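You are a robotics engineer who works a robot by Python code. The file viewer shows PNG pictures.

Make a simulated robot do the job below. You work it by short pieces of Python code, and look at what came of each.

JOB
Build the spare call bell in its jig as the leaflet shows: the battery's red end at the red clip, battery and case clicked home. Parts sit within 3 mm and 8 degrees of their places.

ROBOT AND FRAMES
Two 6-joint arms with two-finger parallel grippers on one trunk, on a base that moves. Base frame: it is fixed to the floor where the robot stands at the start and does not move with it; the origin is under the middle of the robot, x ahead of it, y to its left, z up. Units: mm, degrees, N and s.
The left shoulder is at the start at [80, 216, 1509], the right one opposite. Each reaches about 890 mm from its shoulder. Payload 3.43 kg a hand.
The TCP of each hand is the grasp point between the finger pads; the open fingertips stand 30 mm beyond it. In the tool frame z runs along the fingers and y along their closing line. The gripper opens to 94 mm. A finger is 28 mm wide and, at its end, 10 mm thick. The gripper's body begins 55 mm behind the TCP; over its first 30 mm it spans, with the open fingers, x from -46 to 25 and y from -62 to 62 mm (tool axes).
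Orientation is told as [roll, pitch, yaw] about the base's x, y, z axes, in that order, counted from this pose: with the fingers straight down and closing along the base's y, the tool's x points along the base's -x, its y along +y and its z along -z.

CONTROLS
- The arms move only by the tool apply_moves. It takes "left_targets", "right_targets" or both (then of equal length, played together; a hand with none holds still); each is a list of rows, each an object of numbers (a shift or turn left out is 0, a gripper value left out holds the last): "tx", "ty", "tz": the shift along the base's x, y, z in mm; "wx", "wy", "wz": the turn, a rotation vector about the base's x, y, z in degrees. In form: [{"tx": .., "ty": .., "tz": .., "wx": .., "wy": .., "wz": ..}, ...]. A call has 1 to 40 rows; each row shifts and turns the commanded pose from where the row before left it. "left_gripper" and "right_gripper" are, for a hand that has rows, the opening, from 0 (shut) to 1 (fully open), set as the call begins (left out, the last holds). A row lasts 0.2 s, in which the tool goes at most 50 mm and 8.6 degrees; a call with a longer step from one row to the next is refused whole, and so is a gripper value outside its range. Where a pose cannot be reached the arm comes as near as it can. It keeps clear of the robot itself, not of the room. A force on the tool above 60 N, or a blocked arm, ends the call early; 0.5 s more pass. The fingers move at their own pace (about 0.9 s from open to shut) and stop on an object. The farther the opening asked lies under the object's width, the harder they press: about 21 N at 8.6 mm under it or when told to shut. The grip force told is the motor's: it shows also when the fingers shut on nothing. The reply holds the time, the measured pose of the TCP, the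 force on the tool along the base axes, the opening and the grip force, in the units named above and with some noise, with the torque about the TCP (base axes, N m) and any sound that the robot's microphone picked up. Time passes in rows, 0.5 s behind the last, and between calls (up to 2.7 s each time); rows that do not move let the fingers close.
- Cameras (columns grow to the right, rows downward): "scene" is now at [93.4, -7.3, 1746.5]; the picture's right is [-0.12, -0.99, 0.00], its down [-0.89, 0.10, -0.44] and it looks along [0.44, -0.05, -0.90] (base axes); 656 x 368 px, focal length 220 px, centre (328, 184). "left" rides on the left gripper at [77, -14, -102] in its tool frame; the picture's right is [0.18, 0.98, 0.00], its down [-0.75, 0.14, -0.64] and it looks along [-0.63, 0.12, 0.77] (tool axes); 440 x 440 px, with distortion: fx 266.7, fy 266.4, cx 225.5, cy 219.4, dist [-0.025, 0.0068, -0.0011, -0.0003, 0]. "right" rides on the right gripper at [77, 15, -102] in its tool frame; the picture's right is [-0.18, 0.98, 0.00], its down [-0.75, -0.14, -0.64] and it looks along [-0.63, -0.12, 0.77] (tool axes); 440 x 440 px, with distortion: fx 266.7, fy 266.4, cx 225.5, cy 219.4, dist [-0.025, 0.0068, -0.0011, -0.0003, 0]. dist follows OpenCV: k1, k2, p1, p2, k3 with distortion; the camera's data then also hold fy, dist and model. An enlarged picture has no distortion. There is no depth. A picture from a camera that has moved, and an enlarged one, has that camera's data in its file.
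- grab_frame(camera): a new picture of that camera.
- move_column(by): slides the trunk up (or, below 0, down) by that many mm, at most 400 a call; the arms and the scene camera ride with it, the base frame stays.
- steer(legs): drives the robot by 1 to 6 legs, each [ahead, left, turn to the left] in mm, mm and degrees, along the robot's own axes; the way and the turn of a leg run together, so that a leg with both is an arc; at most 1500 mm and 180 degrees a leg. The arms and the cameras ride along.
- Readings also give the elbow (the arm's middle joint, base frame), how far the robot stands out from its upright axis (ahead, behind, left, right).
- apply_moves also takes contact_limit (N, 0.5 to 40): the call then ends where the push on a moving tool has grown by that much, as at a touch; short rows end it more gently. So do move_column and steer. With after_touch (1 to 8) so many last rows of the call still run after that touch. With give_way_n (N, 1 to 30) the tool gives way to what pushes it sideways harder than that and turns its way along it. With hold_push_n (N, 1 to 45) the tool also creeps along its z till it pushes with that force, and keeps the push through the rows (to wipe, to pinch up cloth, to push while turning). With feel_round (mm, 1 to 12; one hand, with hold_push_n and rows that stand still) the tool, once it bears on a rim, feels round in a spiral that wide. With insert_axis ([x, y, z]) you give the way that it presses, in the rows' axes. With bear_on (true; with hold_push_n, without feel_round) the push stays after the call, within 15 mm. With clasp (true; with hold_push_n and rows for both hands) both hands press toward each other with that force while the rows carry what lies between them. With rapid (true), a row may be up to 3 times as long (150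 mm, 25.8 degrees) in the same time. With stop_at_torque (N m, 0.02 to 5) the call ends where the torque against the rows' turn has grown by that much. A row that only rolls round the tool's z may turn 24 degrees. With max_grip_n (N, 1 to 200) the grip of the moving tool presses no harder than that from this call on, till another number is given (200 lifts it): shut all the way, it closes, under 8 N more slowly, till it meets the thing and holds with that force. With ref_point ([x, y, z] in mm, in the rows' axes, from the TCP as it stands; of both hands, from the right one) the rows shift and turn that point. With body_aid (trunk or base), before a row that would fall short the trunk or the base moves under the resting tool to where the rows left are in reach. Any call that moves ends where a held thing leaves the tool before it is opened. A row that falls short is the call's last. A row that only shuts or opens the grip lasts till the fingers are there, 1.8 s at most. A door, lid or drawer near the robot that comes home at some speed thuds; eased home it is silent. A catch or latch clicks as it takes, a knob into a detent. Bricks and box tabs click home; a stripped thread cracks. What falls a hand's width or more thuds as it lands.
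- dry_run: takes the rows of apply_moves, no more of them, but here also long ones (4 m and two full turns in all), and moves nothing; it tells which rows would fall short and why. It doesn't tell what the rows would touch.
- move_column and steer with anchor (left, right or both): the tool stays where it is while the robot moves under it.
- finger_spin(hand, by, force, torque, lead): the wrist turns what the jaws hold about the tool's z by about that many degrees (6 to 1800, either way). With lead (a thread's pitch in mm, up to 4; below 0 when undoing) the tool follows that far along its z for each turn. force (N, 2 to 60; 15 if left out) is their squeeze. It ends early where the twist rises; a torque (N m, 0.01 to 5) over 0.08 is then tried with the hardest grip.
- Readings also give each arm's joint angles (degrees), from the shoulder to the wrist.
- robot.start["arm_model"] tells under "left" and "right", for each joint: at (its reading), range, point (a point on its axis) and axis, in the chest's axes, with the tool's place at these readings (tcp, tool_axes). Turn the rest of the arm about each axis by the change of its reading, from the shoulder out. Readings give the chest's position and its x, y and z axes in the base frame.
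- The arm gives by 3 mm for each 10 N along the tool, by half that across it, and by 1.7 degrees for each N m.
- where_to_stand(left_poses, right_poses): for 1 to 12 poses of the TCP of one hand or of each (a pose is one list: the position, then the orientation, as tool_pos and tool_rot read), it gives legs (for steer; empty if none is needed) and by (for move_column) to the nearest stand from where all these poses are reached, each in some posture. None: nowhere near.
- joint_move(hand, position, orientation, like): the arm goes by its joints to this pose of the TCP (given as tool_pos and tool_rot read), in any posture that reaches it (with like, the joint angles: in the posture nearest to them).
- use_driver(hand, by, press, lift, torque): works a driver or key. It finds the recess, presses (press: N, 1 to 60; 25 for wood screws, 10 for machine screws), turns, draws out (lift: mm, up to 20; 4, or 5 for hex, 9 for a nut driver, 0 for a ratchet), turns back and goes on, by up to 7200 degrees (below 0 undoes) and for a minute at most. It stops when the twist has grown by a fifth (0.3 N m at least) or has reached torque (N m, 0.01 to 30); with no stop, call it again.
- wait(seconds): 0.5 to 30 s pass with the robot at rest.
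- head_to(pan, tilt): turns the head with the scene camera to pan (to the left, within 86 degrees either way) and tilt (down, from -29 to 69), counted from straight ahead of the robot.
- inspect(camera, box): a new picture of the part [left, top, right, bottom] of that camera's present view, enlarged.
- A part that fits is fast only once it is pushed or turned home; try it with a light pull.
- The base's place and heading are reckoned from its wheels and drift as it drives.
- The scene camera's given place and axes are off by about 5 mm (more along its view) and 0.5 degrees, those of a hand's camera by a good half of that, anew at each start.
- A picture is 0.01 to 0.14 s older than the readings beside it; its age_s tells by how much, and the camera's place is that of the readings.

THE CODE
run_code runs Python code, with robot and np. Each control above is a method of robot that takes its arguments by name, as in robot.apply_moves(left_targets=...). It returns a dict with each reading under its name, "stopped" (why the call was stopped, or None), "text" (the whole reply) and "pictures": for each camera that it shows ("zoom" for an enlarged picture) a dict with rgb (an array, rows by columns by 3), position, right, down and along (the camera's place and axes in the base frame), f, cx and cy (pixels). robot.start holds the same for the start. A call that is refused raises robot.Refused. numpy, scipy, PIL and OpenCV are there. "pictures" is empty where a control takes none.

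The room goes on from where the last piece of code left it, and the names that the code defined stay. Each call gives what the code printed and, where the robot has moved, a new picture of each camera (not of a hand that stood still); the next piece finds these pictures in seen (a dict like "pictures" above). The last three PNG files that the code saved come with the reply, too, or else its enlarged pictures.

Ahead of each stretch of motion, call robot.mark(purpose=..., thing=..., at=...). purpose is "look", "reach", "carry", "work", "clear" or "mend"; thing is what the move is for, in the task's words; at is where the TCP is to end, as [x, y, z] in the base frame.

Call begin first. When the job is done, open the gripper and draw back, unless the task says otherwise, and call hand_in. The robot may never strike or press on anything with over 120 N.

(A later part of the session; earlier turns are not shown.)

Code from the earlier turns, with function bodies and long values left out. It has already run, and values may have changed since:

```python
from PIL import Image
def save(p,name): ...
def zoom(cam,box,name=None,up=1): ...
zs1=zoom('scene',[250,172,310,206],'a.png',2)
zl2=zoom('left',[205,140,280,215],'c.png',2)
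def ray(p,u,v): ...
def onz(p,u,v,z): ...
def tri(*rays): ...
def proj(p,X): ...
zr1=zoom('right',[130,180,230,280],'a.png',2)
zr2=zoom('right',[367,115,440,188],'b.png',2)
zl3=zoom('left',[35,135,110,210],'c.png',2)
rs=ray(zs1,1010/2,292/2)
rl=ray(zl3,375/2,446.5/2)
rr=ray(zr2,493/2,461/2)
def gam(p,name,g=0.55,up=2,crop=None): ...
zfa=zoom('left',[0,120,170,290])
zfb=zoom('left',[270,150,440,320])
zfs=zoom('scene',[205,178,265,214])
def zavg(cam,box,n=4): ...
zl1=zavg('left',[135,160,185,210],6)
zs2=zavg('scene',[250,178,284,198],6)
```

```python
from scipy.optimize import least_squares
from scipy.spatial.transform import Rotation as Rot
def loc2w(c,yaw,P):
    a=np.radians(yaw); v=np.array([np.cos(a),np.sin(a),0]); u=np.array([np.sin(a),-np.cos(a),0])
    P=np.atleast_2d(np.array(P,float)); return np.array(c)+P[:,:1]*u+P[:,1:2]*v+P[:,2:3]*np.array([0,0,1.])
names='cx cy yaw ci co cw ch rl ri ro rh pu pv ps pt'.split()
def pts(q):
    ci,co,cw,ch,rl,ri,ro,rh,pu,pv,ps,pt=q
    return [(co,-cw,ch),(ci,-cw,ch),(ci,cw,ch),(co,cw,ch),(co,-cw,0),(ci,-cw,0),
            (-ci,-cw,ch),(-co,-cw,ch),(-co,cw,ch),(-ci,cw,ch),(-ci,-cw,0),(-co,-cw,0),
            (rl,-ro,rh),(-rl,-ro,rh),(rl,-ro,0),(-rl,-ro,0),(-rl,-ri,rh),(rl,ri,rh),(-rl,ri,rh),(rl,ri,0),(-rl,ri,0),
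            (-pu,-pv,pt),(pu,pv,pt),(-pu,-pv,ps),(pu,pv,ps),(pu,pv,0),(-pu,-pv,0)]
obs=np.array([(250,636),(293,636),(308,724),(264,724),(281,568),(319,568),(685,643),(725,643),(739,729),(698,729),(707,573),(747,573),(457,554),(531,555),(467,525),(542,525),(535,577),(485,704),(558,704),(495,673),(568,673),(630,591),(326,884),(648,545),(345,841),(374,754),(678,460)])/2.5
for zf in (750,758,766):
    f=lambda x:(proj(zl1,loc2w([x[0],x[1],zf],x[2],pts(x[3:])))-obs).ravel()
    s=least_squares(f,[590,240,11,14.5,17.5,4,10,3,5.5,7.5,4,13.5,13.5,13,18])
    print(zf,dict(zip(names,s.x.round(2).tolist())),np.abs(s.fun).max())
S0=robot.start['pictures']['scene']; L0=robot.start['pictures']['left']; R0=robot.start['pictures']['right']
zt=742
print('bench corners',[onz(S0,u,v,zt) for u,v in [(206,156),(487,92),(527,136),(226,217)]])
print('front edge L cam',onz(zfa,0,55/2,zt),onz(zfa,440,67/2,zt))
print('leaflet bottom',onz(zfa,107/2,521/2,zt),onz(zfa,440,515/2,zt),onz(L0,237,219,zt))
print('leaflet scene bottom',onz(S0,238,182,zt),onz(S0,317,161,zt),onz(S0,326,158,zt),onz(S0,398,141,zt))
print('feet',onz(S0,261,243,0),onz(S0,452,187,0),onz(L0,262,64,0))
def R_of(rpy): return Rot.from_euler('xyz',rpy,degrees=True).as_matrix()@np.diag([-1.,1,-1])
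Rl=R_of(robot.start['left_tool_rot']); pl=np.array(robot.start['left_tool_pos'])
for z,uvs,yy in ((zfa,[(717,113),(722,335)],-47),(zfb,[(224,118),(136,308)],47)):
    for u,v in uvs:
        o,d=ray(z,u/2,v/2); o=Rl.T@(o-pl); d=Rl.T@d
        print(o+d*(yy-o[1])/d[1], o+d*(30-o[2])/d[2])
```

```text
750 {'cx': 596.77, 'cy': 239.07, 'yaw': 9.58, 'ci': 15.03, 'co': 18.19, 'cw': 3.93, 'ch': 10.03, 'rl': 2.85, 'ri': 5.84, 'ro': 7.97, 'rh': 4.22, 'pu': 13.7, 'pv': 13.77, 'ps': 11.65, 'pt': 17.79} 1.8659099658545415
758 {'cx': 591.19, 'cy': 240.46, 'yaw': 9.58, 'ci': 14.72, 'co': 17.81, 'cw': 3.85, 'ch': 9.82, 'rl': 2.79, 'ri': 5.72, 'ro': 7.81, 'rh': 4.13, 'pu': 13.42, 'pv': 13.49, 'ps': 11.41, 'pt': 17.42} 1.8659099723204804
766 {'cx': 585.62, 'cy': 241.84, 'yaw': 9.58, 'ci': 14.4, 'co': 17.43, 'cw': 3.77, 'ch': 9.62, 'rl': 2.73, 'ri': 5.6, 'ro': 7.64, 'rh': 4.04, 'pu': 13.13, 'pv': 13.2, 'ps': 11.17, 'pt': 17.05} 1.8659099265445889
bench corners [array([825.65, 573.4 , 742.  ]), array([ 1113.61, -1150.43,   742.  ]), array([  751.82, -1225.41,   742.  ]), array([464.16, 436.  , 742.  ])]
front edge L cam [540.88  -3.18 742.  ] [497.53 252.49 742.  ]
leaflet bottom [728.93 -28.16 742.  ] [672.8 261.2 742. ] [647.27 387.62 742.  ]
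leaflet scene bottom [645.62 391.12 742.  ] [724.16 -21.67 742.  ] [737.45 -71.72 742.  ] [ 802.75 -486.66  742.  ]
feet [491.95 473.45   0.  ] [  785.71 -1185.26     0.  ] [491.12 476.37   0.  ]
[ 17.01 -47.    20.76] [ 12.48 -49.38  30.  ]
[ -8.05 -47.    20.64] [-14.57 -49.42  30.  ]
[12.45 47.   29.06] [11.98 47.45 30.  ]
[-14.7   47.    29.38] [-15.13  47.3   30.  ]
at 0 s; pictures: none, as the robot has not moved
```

```python
AM=robot.start['arm_model']
def fk(hand,q):
    m=AM[hand]; R=np.eye(3); t=np.zeros(3); pts=[]
    for i in range(7):
        p=np.array(m['point'][i]); a=np.array(m['axis'][i]); pts.append(R@p+t)
        if np.linalg.norm(a)<.5: continue
        Ri=Rot.from_rotvec(a/np.linalg.norm(a)*np.radians(q[i]-m['at'][i])).as_matrix()
        t=R@(p-Ri@p)+t; R=R@Ri
    return R@np.array(m['tcp'])+t, R@np.array(m['tool_axes']).T, pts
def ik(hand,p,R,chest,head,q0=None):
    C=Rot.from_euler('z',head,degrees=True).as_matrix(); pc=C.T@(np.array(p)-chest); Rc=C.T@R
    def f(q):
        a,b,_=fk(hand,q); return np.r_[a-pc,300*Rot.from_matrix(b@Rc.T).as_rotvec(),q[2]]
    s=least_squares(f,AM[hand]['at'] if q0 is None else q0); P=fk(hand,s.x)[2]
    return s.x.round(0),round(float(np.abs(s.fun).max()),1),(C@P[3]+chest).round(0),(C@P[5]+chest).round(0)
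def rpy_of(R): return Rot.from_matrix(R@np.diag([-1.,1,-1])).as_euler('xyz',degrees=True)
def Rtilt(yaw,tilt): return R_of([0,tilt,yaw])
print(Rtilt(-90,45))
CORN=np.array([-13.5,0,30.])
keys=[('right','bat pick',np.array([630,173,744.])-Rtilt(-104.5,45)@CORN,Rtilt(-104.5,45)),
('right','bat pick hi',np.array([630,173,800.])-Rtilt(-104.5,45)@CORN,Rtilt(-104.5,45)),
('right','bat put',np.array([591,240,763.])-Rtilt(-80.4,45)@CORN,Rtilt(-80.4,45)),
('right','bat put hi',np.array([591,240,820.])-Rtilt(-80.4,45)@CORN,Rtilt(-80.4,45)),
('right','button',[592,90,778],R_of([0,0,10])),('right','case',[718,-280,780],R_of([0,0,10])),('right','jig',[591,240,795],R_of([0,0,10])),('right','jig hi',[591,240,880],R_of([0,0,10])),
('left','board',[533,369,776],R_of([0,0,65])),('left','jig',[591,240,805],R_of([0,0,-35])),('left','button',[592,90,778],R_of([0,0,10]))]
for ch,hd in (((110,80,1389),10),):
    for h,n,p,R in keys: print(h,n,*ik(h,p,R,np.array(ch,float),hd))
print(robot.where_to_stand(left_poses=[list(map(float,np.r_[p,rpy_of(R)])) for h,n,p,R in keys if h=='left'],right_poses=[list(map(float,np.r_[p,rpy_of(R)])) for h,n,p,R in keys if h=='right'])['text'])
zl2=zavg('left',[214,144,258,188],5); gam(zl2,'a.png',0.6,2.5)
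```

```text
[[-0.    1.   -0.  ]
 [ 0.71  0.    0.71]
 [ 0.71  0.   -0.71]]
right bat pick [-11.   9.  -0.  66.  45. -55. 105.] 0.0 [ 313.  -85. 1037.] [591.  21. 920.]
right bat pick hi [-11.   6.   0.  80.  40. -63. 114.] 0.0 [ 297.  -91. 1033.] [591.  21. 976.]
right bat put [-18.  17.   0.  58.  47. -67.  92.] 0.0 [ 353.  -52. 1054.] [617.  86. 939.]
right bat put hi [-18.  14.  -0.  73.  44. -76. 101.] 0.0 [ 337.  -60. 1047.] [617.  86. 996.]
right button [-20.  11.  -0.  75.  -0. -86.  20.] 0.0 [ 319.  -66. 1041.] [592.  90. 983.]
right case [ 28.  31.   0.  45.  -0. -76. -28.] 0.0 [ 434. -187. 1098.] [ 718. -280.  985.]
right jig [-35.  28.  -0.  53.   0. -81.  34.] 0.0 [ 372.   25. 1087.] [ 591.  240. 1000.]
right jig hi [-35.  26.  -0.  72.  -0. -98.  34.] 0.0 [ 363.   16. 1080.] [ 591.  240. 1085.]
left board [ -1.   5.  -0.  82.  -0. -87.  56.] 0.0 [ 222.  318. 1032.] [533. 369. 981.]
left jig [-19.  15.  -0.  75.   0. -90. -26.] 0.0 [ 277.  287. 1048.] [ 591.  240. 1010.]
left button [-36.  25.   0.  55.   0. -80.  36.] 0.0 [ 317.  225. 1075.] [592.  90. 983.]
legs: [[225.0, 75.0, 0.0]]
by: -200.0
at 0 s; pictures: scene, a.png
```

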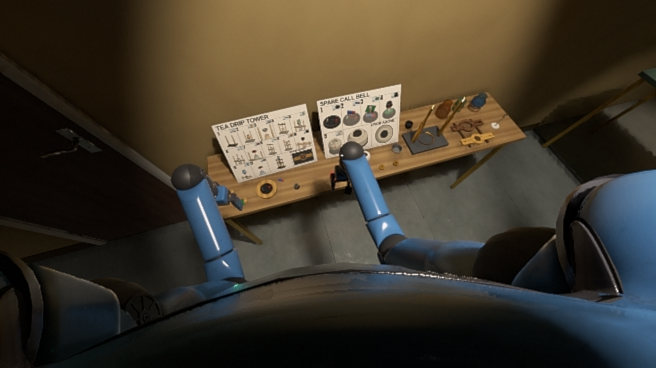

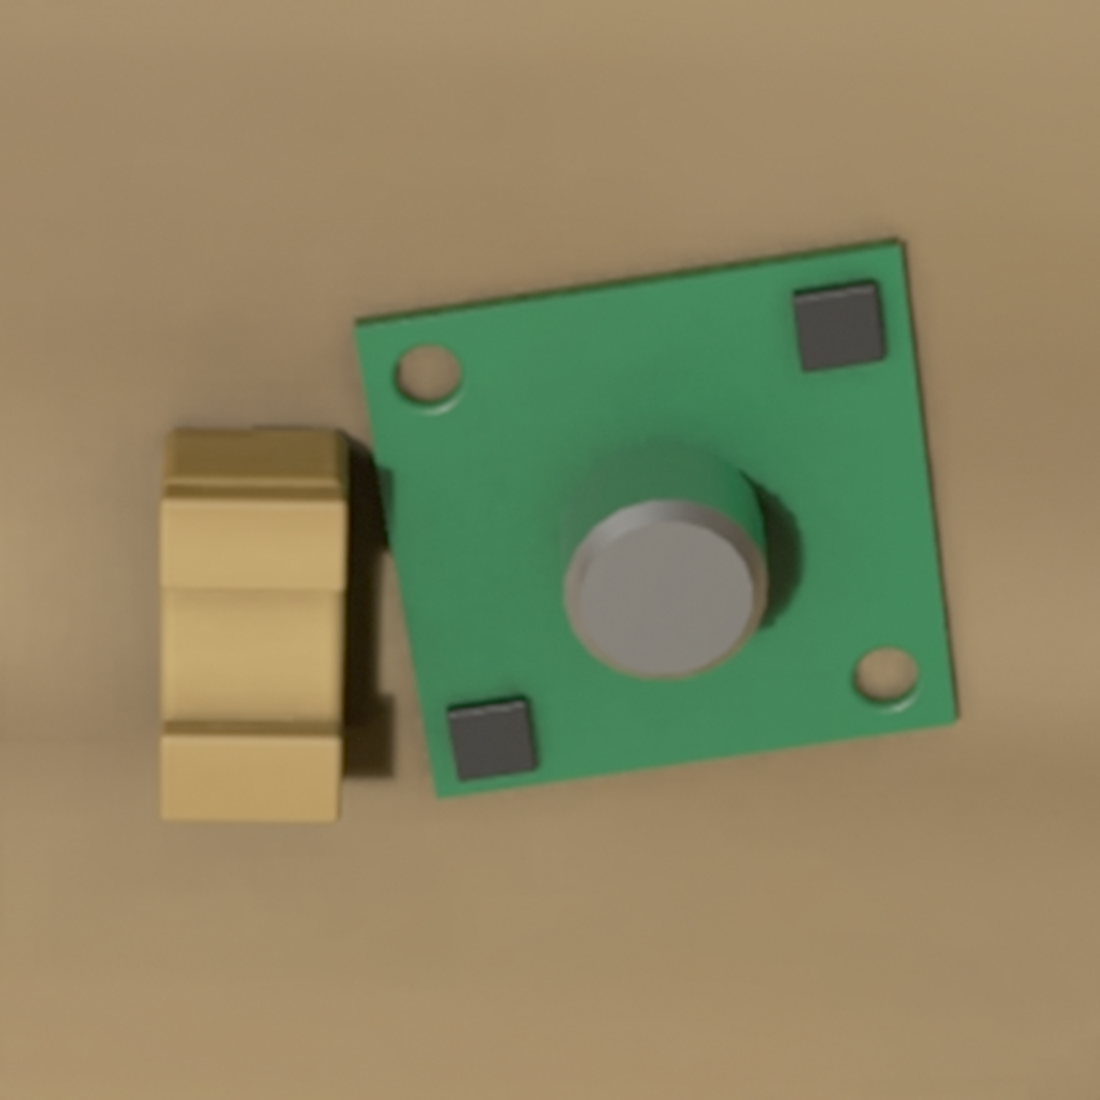

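```python
zt=742
cs=np.array([onz(zl2,u/2.5,v/2.5,zt+1.6) for u,v in [(356,325),(901,245),(956,722),(438,798)]]); hs=np.array([onz(zl2,u/2.5,v/2.5,zt+1.6) for u,v in [(428.5,380),(886,680)]])
print(cs,np.linalg.norm(cs-np.roll(cs,1,0),axis=1),cs.mean(0)); print(hs,np.linalg.norm(hs[0]-hs[1]),hs.mean(0),np.degrees(np.arctan2(*(hs[1]-hs[0])[[1,0]])))
print('hole d',np.linalg.norm(onz(zl2,394/2.5,380/2.5,zt)-onz(zl2,463/2.5,380/2.5,zt)))
print('switch top',tri(ray(zl2,666/2.5,594/2.5),(cs.mean(0),np.array([0,0,1.]))),np.linalg.norm(onz(zl2,564/2.5,588/2.5,zt+9)-onz(zl2,769/2.5,588/2.5,zt+9)))
cb=onz(zl2,347/2.5,431/2.5,zt); ct=tri(ray(zl2,346/2.5,501/2.5),(cb,np.array([0,0,1.]))); print('cradle',cb,ct,[onz(zl2,u/2.5,v/2.5,ct[0][2]) for u,v in [(163,500),(162,819),(339,821)]])
print('pin d',np.linalg.norm(onz(zl1,614/2.5,570/2.5,772)-onz(zl1,664/2.5,574/2.5,772)),'post d',np.linalg.norm(onz(zl1,303/2.5,835/2.5,770)-onz(zl1,386/2.5,848/2.5,770)))
print('base d',np.linalg.norm(onz(zl1,110/2.5,590/2.5,758)-onz(zl1,927/2.5,595/2.5,758)),'rim d',np.linalg.norm(onz(zl1,170/2.5,615/2.5,760)-onz(zl1,858/2.5,620/2.5,760)))
robot.mark(purpose='reach',thing='battery',at=[622,150,775])
r=robot.steer(legs=[[135,80,10]]); print(r['text'])
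```

```text
[[521.65 346.47 743.6 ]
 [509.91 379.57 743.6 ]
 [542.88 391.49 743.6 ]
 [554.89 358.47 743.6 ]] [35.35 35.12 35.06 35.13] [532.33 369.   743.6 ]
[[524.61 351.8  743.6 ]
 [540.63 386.11 743.6 ]] 37.86488842938538 [532.62 368.96 743.6 ] 64.97316275426724
hole d 4.47667606649815
switch top (array([532.36, 368.93, 752.25]), [0.08, 0.08]) 13.289807405442819
cradle [529.95 347.47 742.  ] (array([529.96, 347.41, 751.45]), [0.07, 0.07]) [array([532.03, 335.78, 751.45]), array([555.23, 339.71, 751.45]), array([553.26, 351.3 , 751.45])]
pin d 3.636401871424372 post d 6.2495562448914495
base d 62.38798189688923 rim d 52.417852317684414
t: 2.0
left_tool_pos: [468.7, 476.0, 1034.1]
left_tool_rot: [0.3, -0.1, 10.0]
left_ft_force: [-0.8, 0.0, 0.1]
left_moment: [0.01, -0.02, 0.0]
left_gripper_width: 94.0
left_grasp_force: 0.0
left_joint angles: [17.9, -0.3, 0.0, 113.8, -0.1, -113.5, -18.0]
left_elbow: [200.2, 334.3, 1144.8]
right_tool_pos: [618.3, 48.4, 967.0]
right_tool_rot: [0.2, -0.1, 10.3]
right_ft_force: [-0.3, -0.1, 0.8]
right_moment: [0.02, -0.04, 0.04]
right_gripper_width: 94.0
right_grasp_force: 0.1
right_joint angles: [-12.8, 8.2, 0.0, 91.3, -0.1, -99.5, 12.7]
right_elbow: [325.8, -73.7, 1156.5]
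trunk travel left (down, up): [-840.0, 0.0]
robot x, y, heading: [126.8, 93.3, 10.3]
stands out: [522.0, 369.0, 382.0, 379.0]
chest position: [125.1, 87.8, 1508.6]
chest axes: [[0.9845, 0.1753, 0.0021], [-0.1753, 0.9845, 0.0016], [-0.0018, -0.0019, 1.0]]
head pan, tilt: [-6.7, 63.9]
at 2 s; pictures: scene, right, left
```

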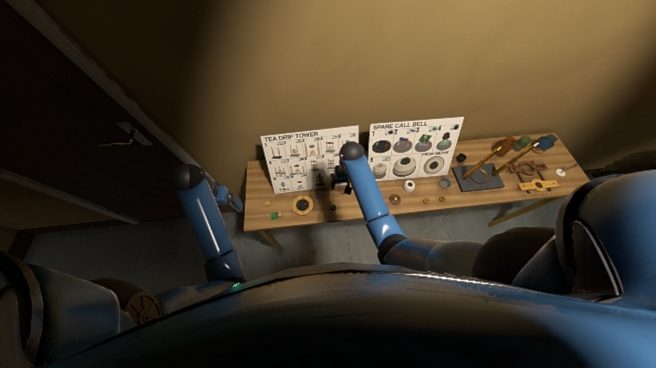

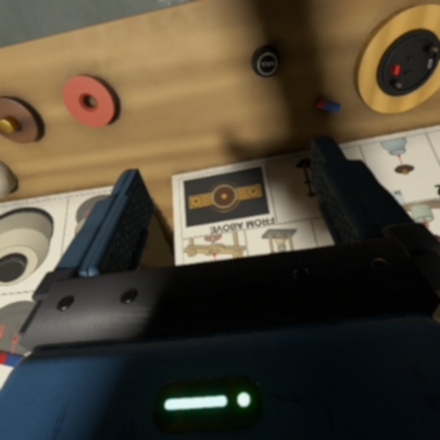

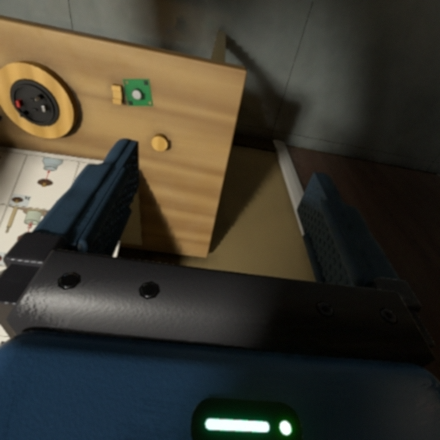

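```python
def zat(cam,u,v,s,n=4):
    if cam=='scene':
        W,H=656,368; w=s*656/368; h=s
    else: W=H=440; w=h=s
    l=int(round(np.clip(u-w/2,0,W-w))); t=int(round(np.clip(v-h/2,0,H-h)))
    return zavg(cam,[l,t,int(l+w),int(t+h)],n)
A_rj=zat('right',405,62,74); A_lj=zat('left',35,101,64); A_rb=zat('right',328,104,44); A_rbtn=zat('right',266,61,50); A_lboard=zat('left',136,92,50)
A_sj=zat('scene',303,205,24); A_scase=zat('scene',409,186,24); A_sbtn=zat('scene',333,207,24); A_sboard=zat('scene',275,216,24)
RfA=zavg('right',[100,155,180,235]); RfB=zavg('right',[280,120,360,200]); LfA=zavg('left',[90,125,170,205]); LfB=zavg('left',[275,155,355,235])
for z in (A_rj,A_lj,A_rb,RfA,RfB): print(z['position'],z['along'])
gam(A_rj,'a.png',0.45,2.5); gam(A_lj,'b.png',0.45,2.5); gam(A_rb,'c.png',0.5,2)
print(robot.grab_frame(camera='right')['text'])
```

```text
[ 539.6   48.  1068.2] [ 0.64 -0.   -0.77]
[ 395.9  447.2 1135.9] [ 0.6   0.23 -0.76]
[ 539.6   48.  1068.2] [ 0.64 -0.   -0.77]
[ 539.6   48.  1068.2] [ 0.64 -0.   -0.77]
[ 539.6   48.  1068.2] [ 0.64 -0.   -0.77]
taken
at 2 s; pictures: a.png, b.png, c.png
```

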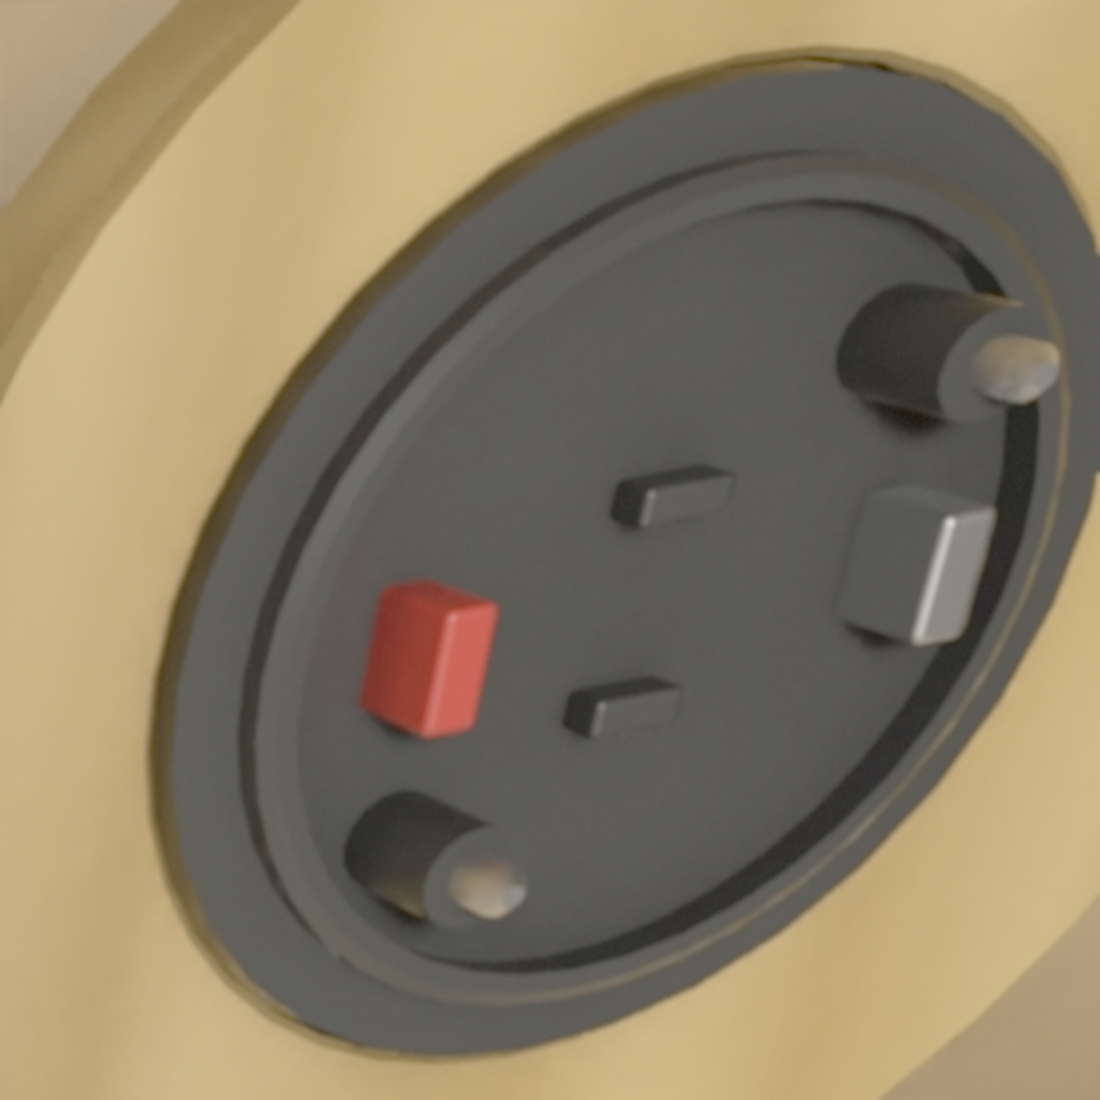

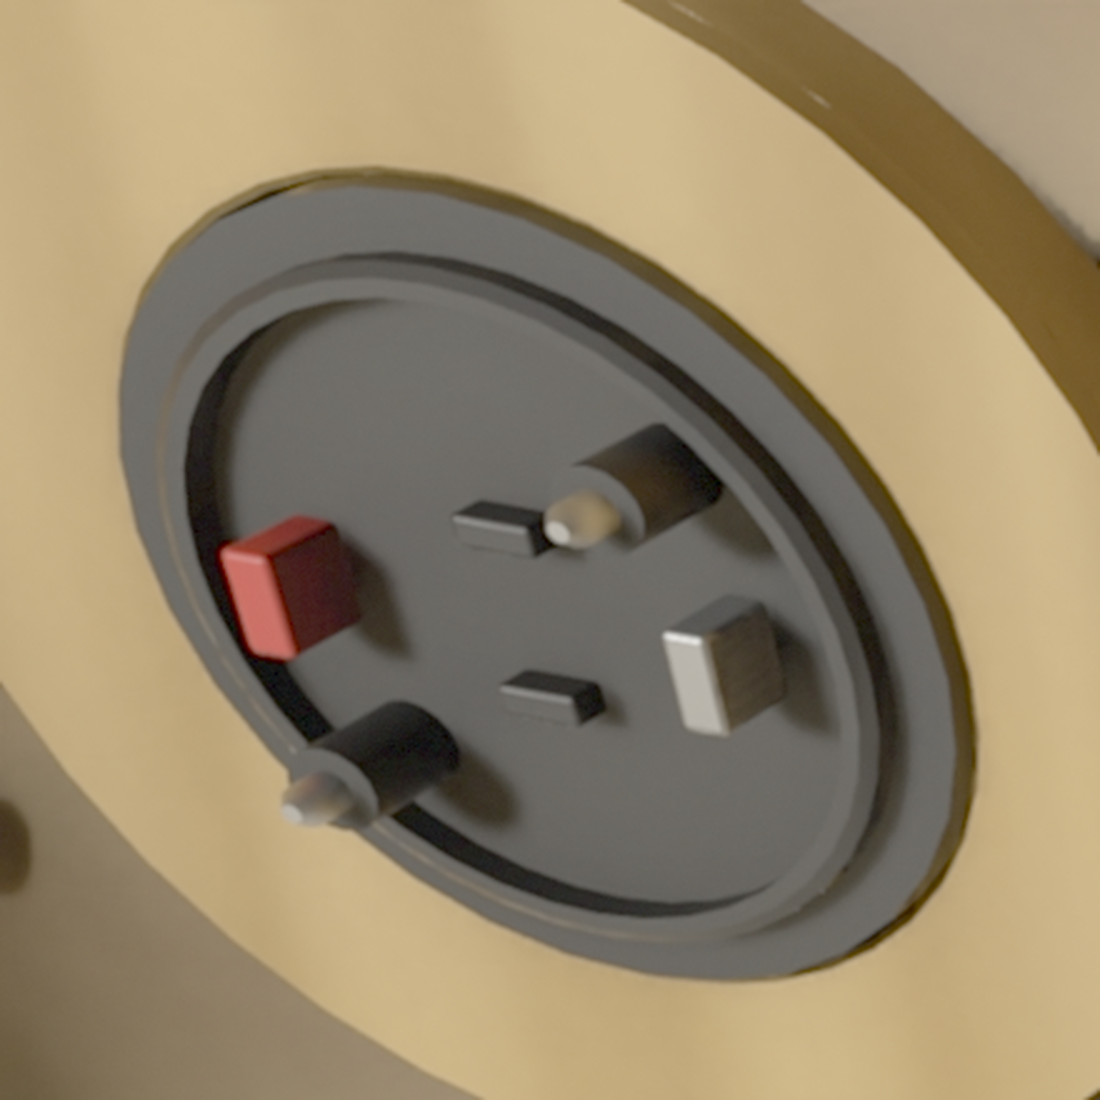

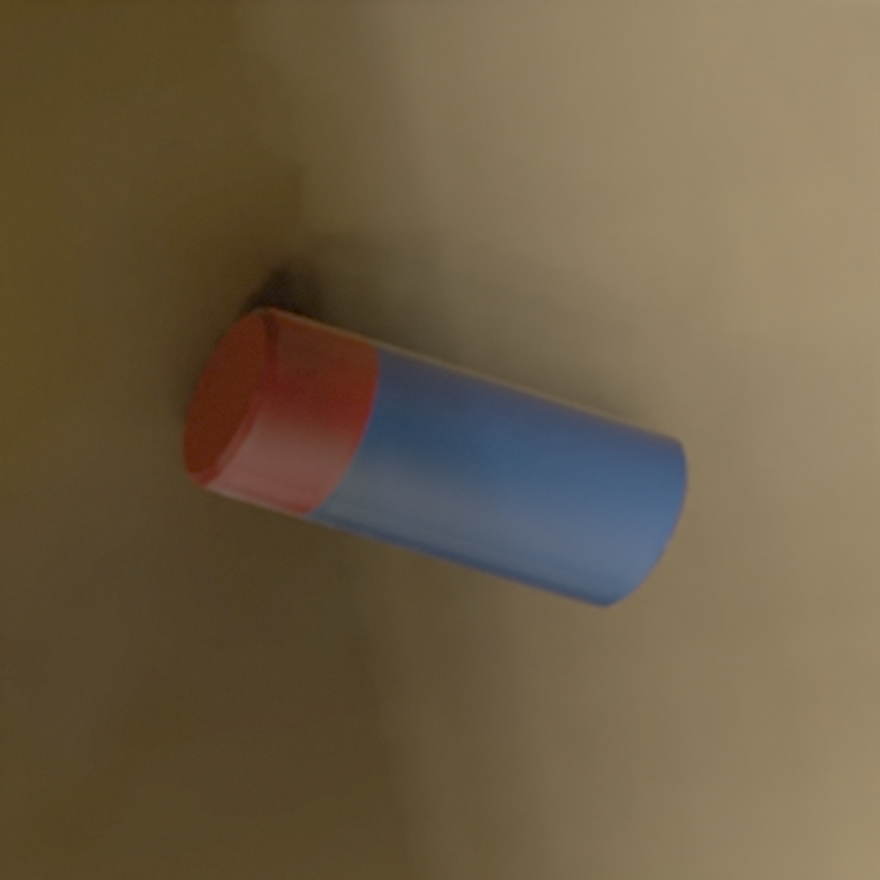

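```python
def bp(q):
    ci,co,cw,ch,pu,ps,pt=q
    return dict(r_on=(co,-cw,ch),r_in=(ci,-cw,ch),r_if=(ci,cw,ch),r_of=(co,cw,ch),rb_on=(co,-cw,0),rb_in=(ci,-cw,0),rb_of=(co,cw,0),rb_if=(ci,cw,0),
      g_in=(-ci,-cw,ch),g_on=(-co,-cw,ch),g_of=(-co,cw,ch),g_if=(-ci,cw,ch),gb_in=(-ci,-cw,0),gb_on=(-co,-cw,0),gb_of=(-co,cw,0),gb_if=(-ci,cw,0),
      pn=(-pu,-pu,pt),pf=(pu,pu,pt),sn=(-pu,-pu,ps),sf=(pu,pu,ps),rc=((ci+co)/2,0,ch),gc=(-(ci+co)/2,0,ch))
O_Arj=dict(r_on=(452,611),r_in=(498,603),r_if=(473,731),r_of=(426,739),rb_on=(382,588),rb_in=(427,580),rb_of=(361,707),g_in=(949,513),g_on=(997,505),g_of=(961,638),g_if=(914,645),gb_in=(868,494),gb_if=(838,619),pn=(1050,364),pf=(518,893),sn=(991,363),sf=(470,878))
O_Alj=dict(r_on=(219,549),r_in=(267,554),r_if=(298,661),r_of=(250,655),rb_on=(293,515),rb_in=(335,520),rb_if=(363,620),g_in=(663,632),g_on=(703,638),g_of=(728,737),g_if=(688,731),gb_in=(727,595),gb_on=(764,601),gb_of=(787,697),pn=(558,532),pf=(292,813),sn=(598,505),sf=(334,787))
def resid(z,O,c,yaw,q,sc=2.5):
    P=bp(q); return (proj(z,loc2w(c,yaw,[P[k] for k in O]))-np.array(list(O.values()))/sc).ravel()
def f(x): return np.r_[resid(A_rj,O_Arj,x[:3],x[3],x[4:11]),resid(A_lj,O_Alj,x[:3]+[x[11],0,0],x[3],x[4:11])]
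s=least_squares(f,[590,240,758,10,14.7,17.8,3.9,10,13.4,11.5,17.5,0]); print(s.x, s.fun.round(1))
print('batt',onz(A_rb,232/2,397/2,747),onz(A_rb,643/2,522/2,747))
im=Image.new('RGB',(1760,880))
for i,z in enumerate((RfA,RfB)):
    gam(z,'t.png',0.5,2); im.paste(Image.open('t.png'),(880*i,0))
import os; os.remove('t.png')
im.save('a.png'); gam(A_scase,'b.png',0.8,2); gam(A_rbtn,'c.png',0.5,2)
```

```text
[594.74 240.31 753.35   9.85  14.81  17.93   3.99   9.63  13.57  11.44
  17.51  -0.26] [-0.8  0.4 -0.3 -0.1 -1.1 -0.9 -0.8 -0.6  0.5 -1.   0.9 -1.3 -0.7  0.5
  1.   0.9  1.2  0.3  0.9 -1.1  0.7 -0.3  0.9 -1.2 -0.4 -0.8 -0.5  4.5
 -2.2  1.9  0.7 -0.6 -0.1 -0.6  1.4  0.3 -0.9  1.4 -1.  -0.6  1.6 -1.2
  0.5 -0.3  0.2  0.7  0.7  0.9 -0.7 -1.2 -0.2 -0.6 -0.5 -0.2 -0.7 -0.7
 -1.5 -1.1 -0.1 -0.5 -0.1  0.4  0.3 -0.1 -0.5  0.5  1.2  1.5  0.3  0.6]
batt [633.21 153.8  747.  ] [640.49 179.77 747.  ]
at 2 s; pictures: a.png, b.png, c.png
```

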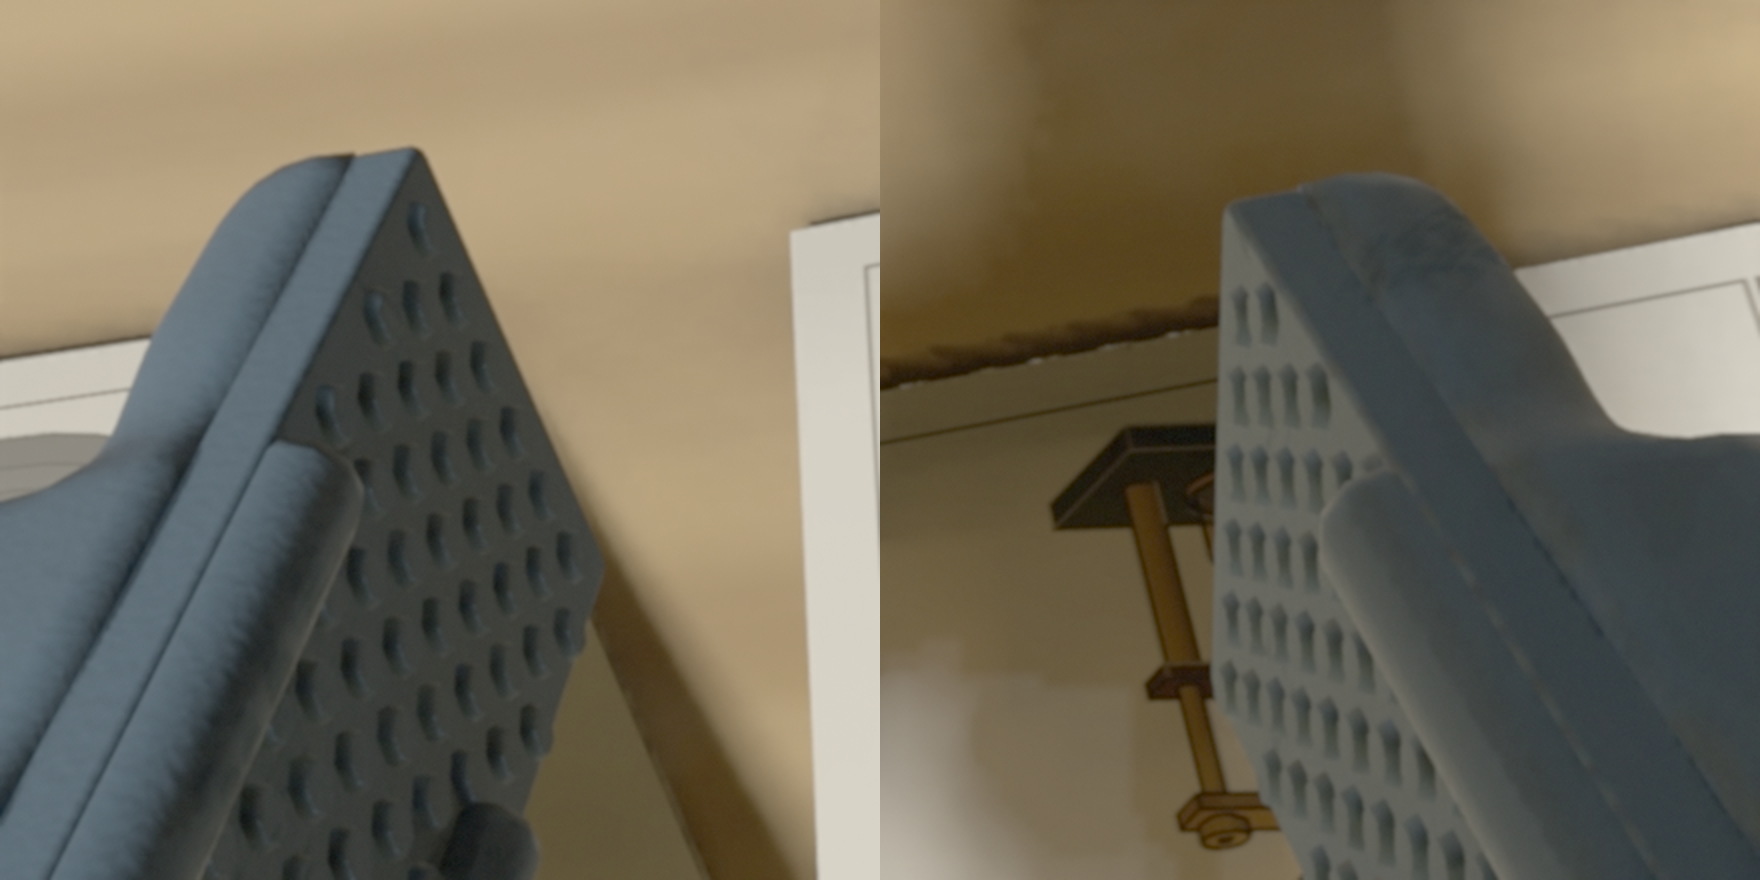

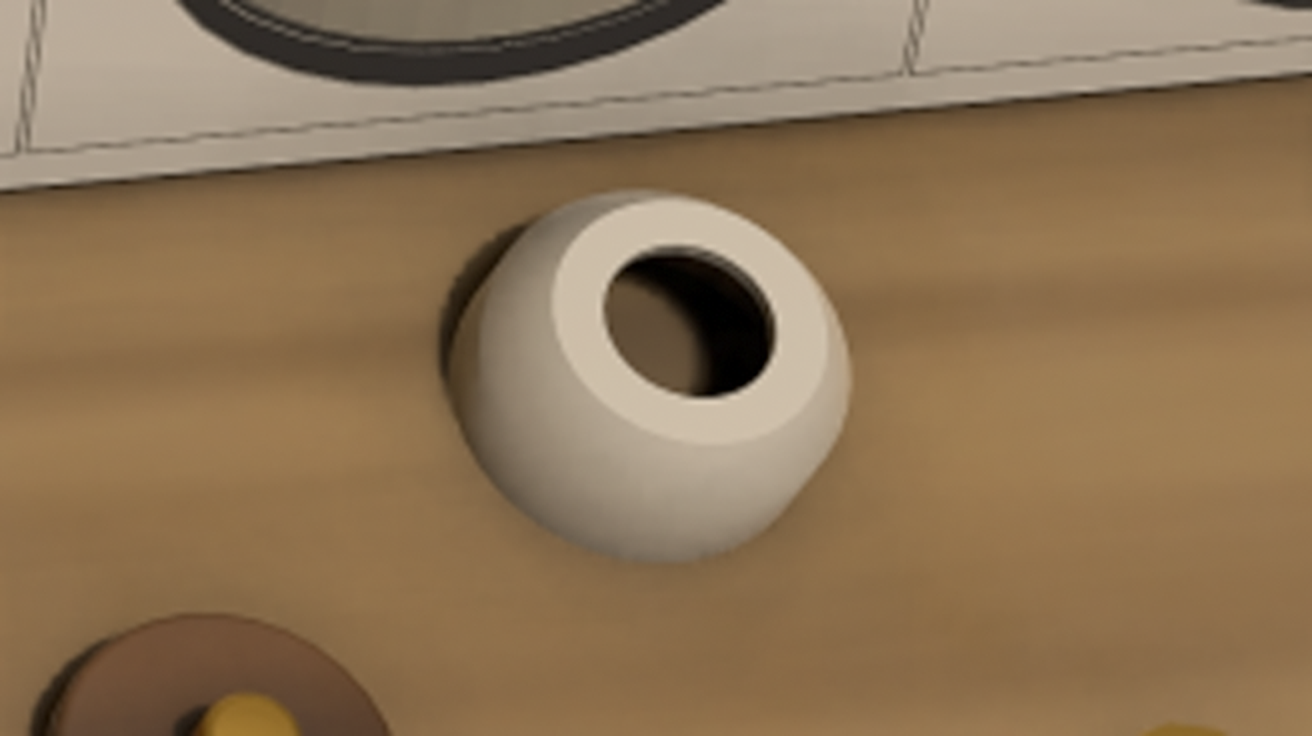

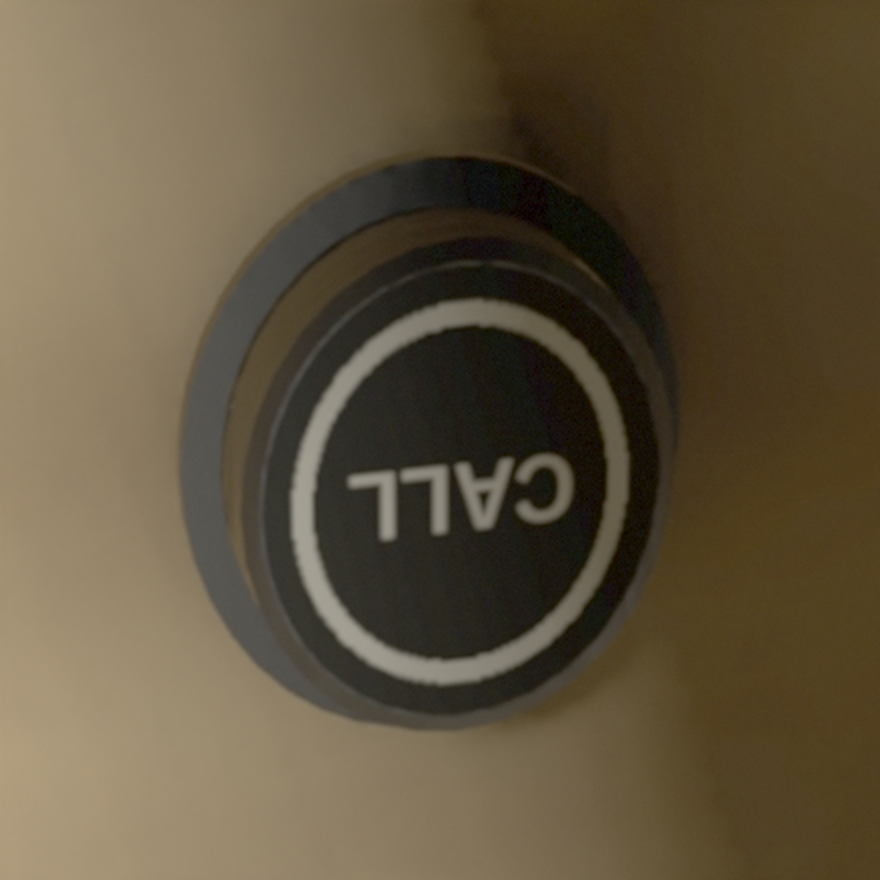

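```python
S1=seen['scene'] if 'scene' in seen else robot.grab_frame(camera='scene')['pictures']['scene']
a=np.radians(9.8); VV=np.array([np.cos(a),np.sin(a),0]); UU=np.array([np.sin(a),-np.cos(a),0])
def onplane(p,u,v,P0,n):
    o,d=ray(p,u,v); return o+d*((np.array(P0)-o)@n)/(d@n)
for b_,t_ in (((275,194),(261,136)),((447,175),(464,117))):
    b=onz(S1,*b_,738); t=onplane(S1,*t_,b,UU); print(b,t,'v',b@VV,t@VV,'lean',np.degrees(np.arctan2((t-b)@VV,(t-b)[2])))
print('jig v',np.array([594.7,240.3,0])@VV,'batt v',np.array([638,168,0])@VV)
print('case',onz(A_scase,690/2,320/2,738+33))
# jig height from the first left view
Rr=R_of(r['right_tool_rot']); pr=np.array(r['right_tool_pos'])
print(Rr.T@(RfA['position']-pr), [Rr.T@RfA[k] for k in ('right','down','along')])
Rr0=R_of(robot.start['right_tool_rot']); print(Rr0.T@(R0['position']-robot.start['right_tool_pos']), [Rr0.T@R0[k] for k in ('right','down','along')])
for z,uvs in ((RfA,[(419,145),(605,568)]),(RfB,[(1225-880,203),(1212-880,705)])):
    for u,v in uvs:
        o,d=ray(z,u/2,v/2); o=Rr.T@(o-pr); d=Rr.T@d
        print(o+d*(30-o[2])/d[2])
for h,n,p,R in keys: print(h,n,*ik(h,np.array(p)+[4,0,-4],R,np.array([126,90,1509-125.]),10.2))
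```

```text
[641.24 389.44 738.  ] [ 789.96  415.12 1005.02] v 698.1719963985455 849.0936340812835 lean 29.47519750060316
[ 801.38 -488.22  738.  ] [ 949.3  -462.67 1001.86] v 706.5870949797146 856.6975934213497 lean 29.635423974670086
jig v 626.9234198777292 batt v 657.2854350923601
case [ 717.91 -278.06  771.  ]
[  77.33   14.03 -101.29] [array([-0.19,  0.98,  0.  ]), array([-0.75, -0.14, -0.64]), array([-0.63, -0.12,  0.77])]
[  78.28   13.87 -100.74] [array([-0.19,  0.98,  0.  ]), array([-0.75, -0.14, -0.64]), array([-0.63, -0.12,  0.77])]
[ 14.72 -47.69  30.  ]
[-12.65 -47.95  30.  ]
[14.53 46.62 30.  ]
[-13.69  46.43  30.  ]
right bat pick [-10.   6.   0.  70.  45. -56. 105.] 0.0 [ 314.  -82. 1028.] [595.  21. 916.]
right bat pick hi [-10.   4.   0.  83.  40. -64. 114.] 0.0 [ 299.  -87. 1025.] [595.  21. 972.]
right bat put [-17.  14.  -0.  63.  46. -69.  93.] 0.0 [ 353.  -52. 1042.] [621.  86. 935.]
right bat put hi [-17.  12.   0.  77.  44. -77. 102.] 0.0 [ 339.  -59. 1036.] [621.  86. 992.]
right button [-19.   8.  -0.  79.  -0. -87.  19.] 0.0 [ 321.  -64. 1031.] [596.  90. 979.]
right case [ 30.  29.   0.  49.  -0. -78. -30.] 0.0 [ 437. -178. 1084.] [ 722. -280.  981.]
right jig [-34.  25.   0.  59.   0. -83.  35.] 0.0 [ 374.   21. 1070.] [595. 240. 996.]
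right jig hi [-34.  23.  -0.  76.  -0. -99.  35.] 0.0 [ 368.   16. 1065.] [ 595.  240. 1081.]
left board [ -2.   3.  -0.  85.  -0. -88.  57.] 0.0 [ 224.  324. 1025.] [537. 369. 977.]
left jig [-20.  13.  -0.  78.   0. -91. -25.] 0.0 [ 282.  296. 1039.] [ 595.  240. 1006.]
left button [-38.  23.   0.  57.   0. -81.  38.] 0.0 [ 324.  233. 1066.] [596.  90. 979.]
at 2 s; pictures: none, as the robot has not moved
```

```python
LOG=[]
def note(r,show=True):
    LOG.append(r)
    if show: print(r['text'])
    return r
r_steer=r
r=note(robot.move_column(by=-120))
```

```text
t: 4.1
left_tool_pos: [469.8, 477.5, 913.0]
left_tool_rot: [0.2, 0.0, 10.0]
left_ft_force: [0.5, -0.4, -0.6]
left_moment: [0.0, -0.01, 0.02]
left_gripper_width: 94.0
left_grasp_force: 0.0
left_joint angles: [17.9, -0.2, 0.0, 113.6, -0.1, -113.4, -18.0]
left_elbow: [198.0, 335.1, 1028.6]
right_tool_pos: [620.3, 51.7, 846.9]
right_tool_rot: [0.1, 0.0, 10.3]
right_ft_force: [-0.4, 0.1, -0.1]
right_moment: [-0.01, 0.03, 0.0]
right_gripper_width: 94.0
right_grasp_force: 0.1
right_joint angles: [-12.8, 8.2, 0.0, 91.2, 0.0, -99.3, 12.7]
right_elbow: [326.3, -72.1, 1032.8]
trunk travel left (down, up): [-720.0, 120.0]
robot x, y, heading: [127.2, 93.6, 10.3]
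stands out: [524.0, 369.0, 383.0, 379.0]
chest position: [127.2, 89.9, 1389.5]
chest axes: [[0.9845, 0.1752, 0.0], [-0.1752, 0.9845, 0.0], [0.0, 0.0, 1.0]]
head pan, tilt: [-6.7, 63.9]
at 4 s; pictures: scene, right, left
```

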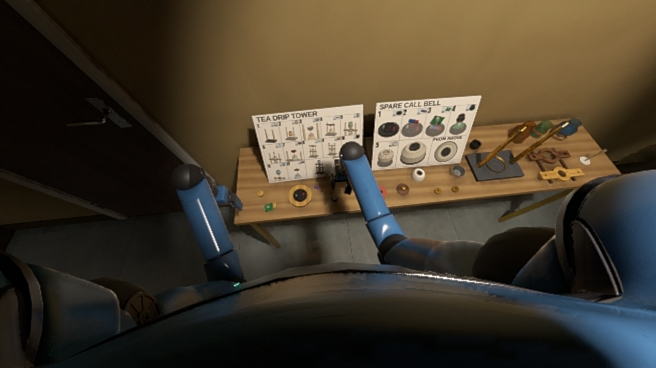

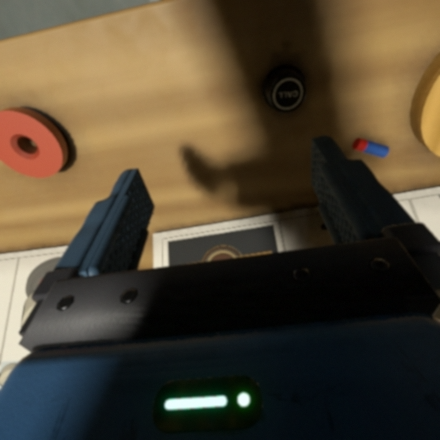

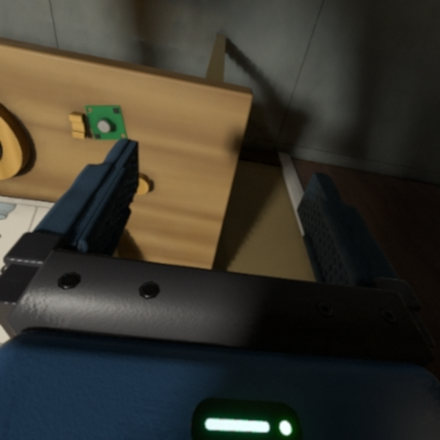

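```python
B_rb=zat('right',371,148,54); B_rbtn=zat('right',285,88,60); B_lboard=zat('left',100,122,70); B_sj=zat('scene',300,195,26); B_scase=zat('scene',418,174,24); B_sbtn=zat('scene',333,198,24); B_sboard=zat('scene',270,207,24)
def camoff(hand,r,z):
    R=R_of(r[hand+'_tool_rot']); p=np.array(r[hand+'_tool_pos'])
    C=np.array(r['chest axes']).T; pf,Rf,_=fk(hand,r[hand+'_joint angles']); pf=C@pf+r['chest position']
    return R.T@(z['position']-p), p-pf
for rr_,z in ((robot.start,R0),(r_steer,A_rb),(r,B_rb),(r,seen['right'])): print(z['position'],camoff('right',rr_,z))
for rr_,z in ((robot.start,L0),(r_steer,A_lj),(r,B_lboard),(r,seen['left'])): print(z['position'],camoff('left',rr_,z))
gam(B_rb,'a.png',0.6,2); gam(B_rbtn,'b.png',0.45,2); gam(B_lboard,'c.png',0.7,2)
```

```text
[ 399.9 -112.3 1066.9] (array([  78.28,   13.87, -100.74]), array([ 0.54, -0.47, -0.11]))
[ 539.6   48.  1068.2] (array([  77.33,   14.03, -101.29]), array([ 0.08, -0.33, -0.2 ]))
[540.9  52.3 947.5] (array([  78.01,   14.96, -100.57]), array([0.75, 1.47, 0.16]))
[540.9  52.3 947.5] (array([  78.01,   14.96, -100.57]), array([0.75, 1.47, 0.16]))
[ 328.3  305.9 1135.2] (array([  77.15,  -15.39, -101.73]), array([ 1.06,  0.53, -0.49]))
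[ 395.9  447.2 1135.9] (array([  76.52,  -15.19, -102.01]), array([ 0.91,  0.62, -1.23]))
[ 397.9  450.9 1015.2] (array([  75.43,  -13.35, -102.25]), array([ 0.03,  0.59, -1.4 ]))
[ 397.9  450.9 1015.2] (array([  75.43,  -13.35, -102.25]), array([ 0.03,  0.59, -1.4 ]))
at 4 s; pictures: a.png, b.png, c.png
```

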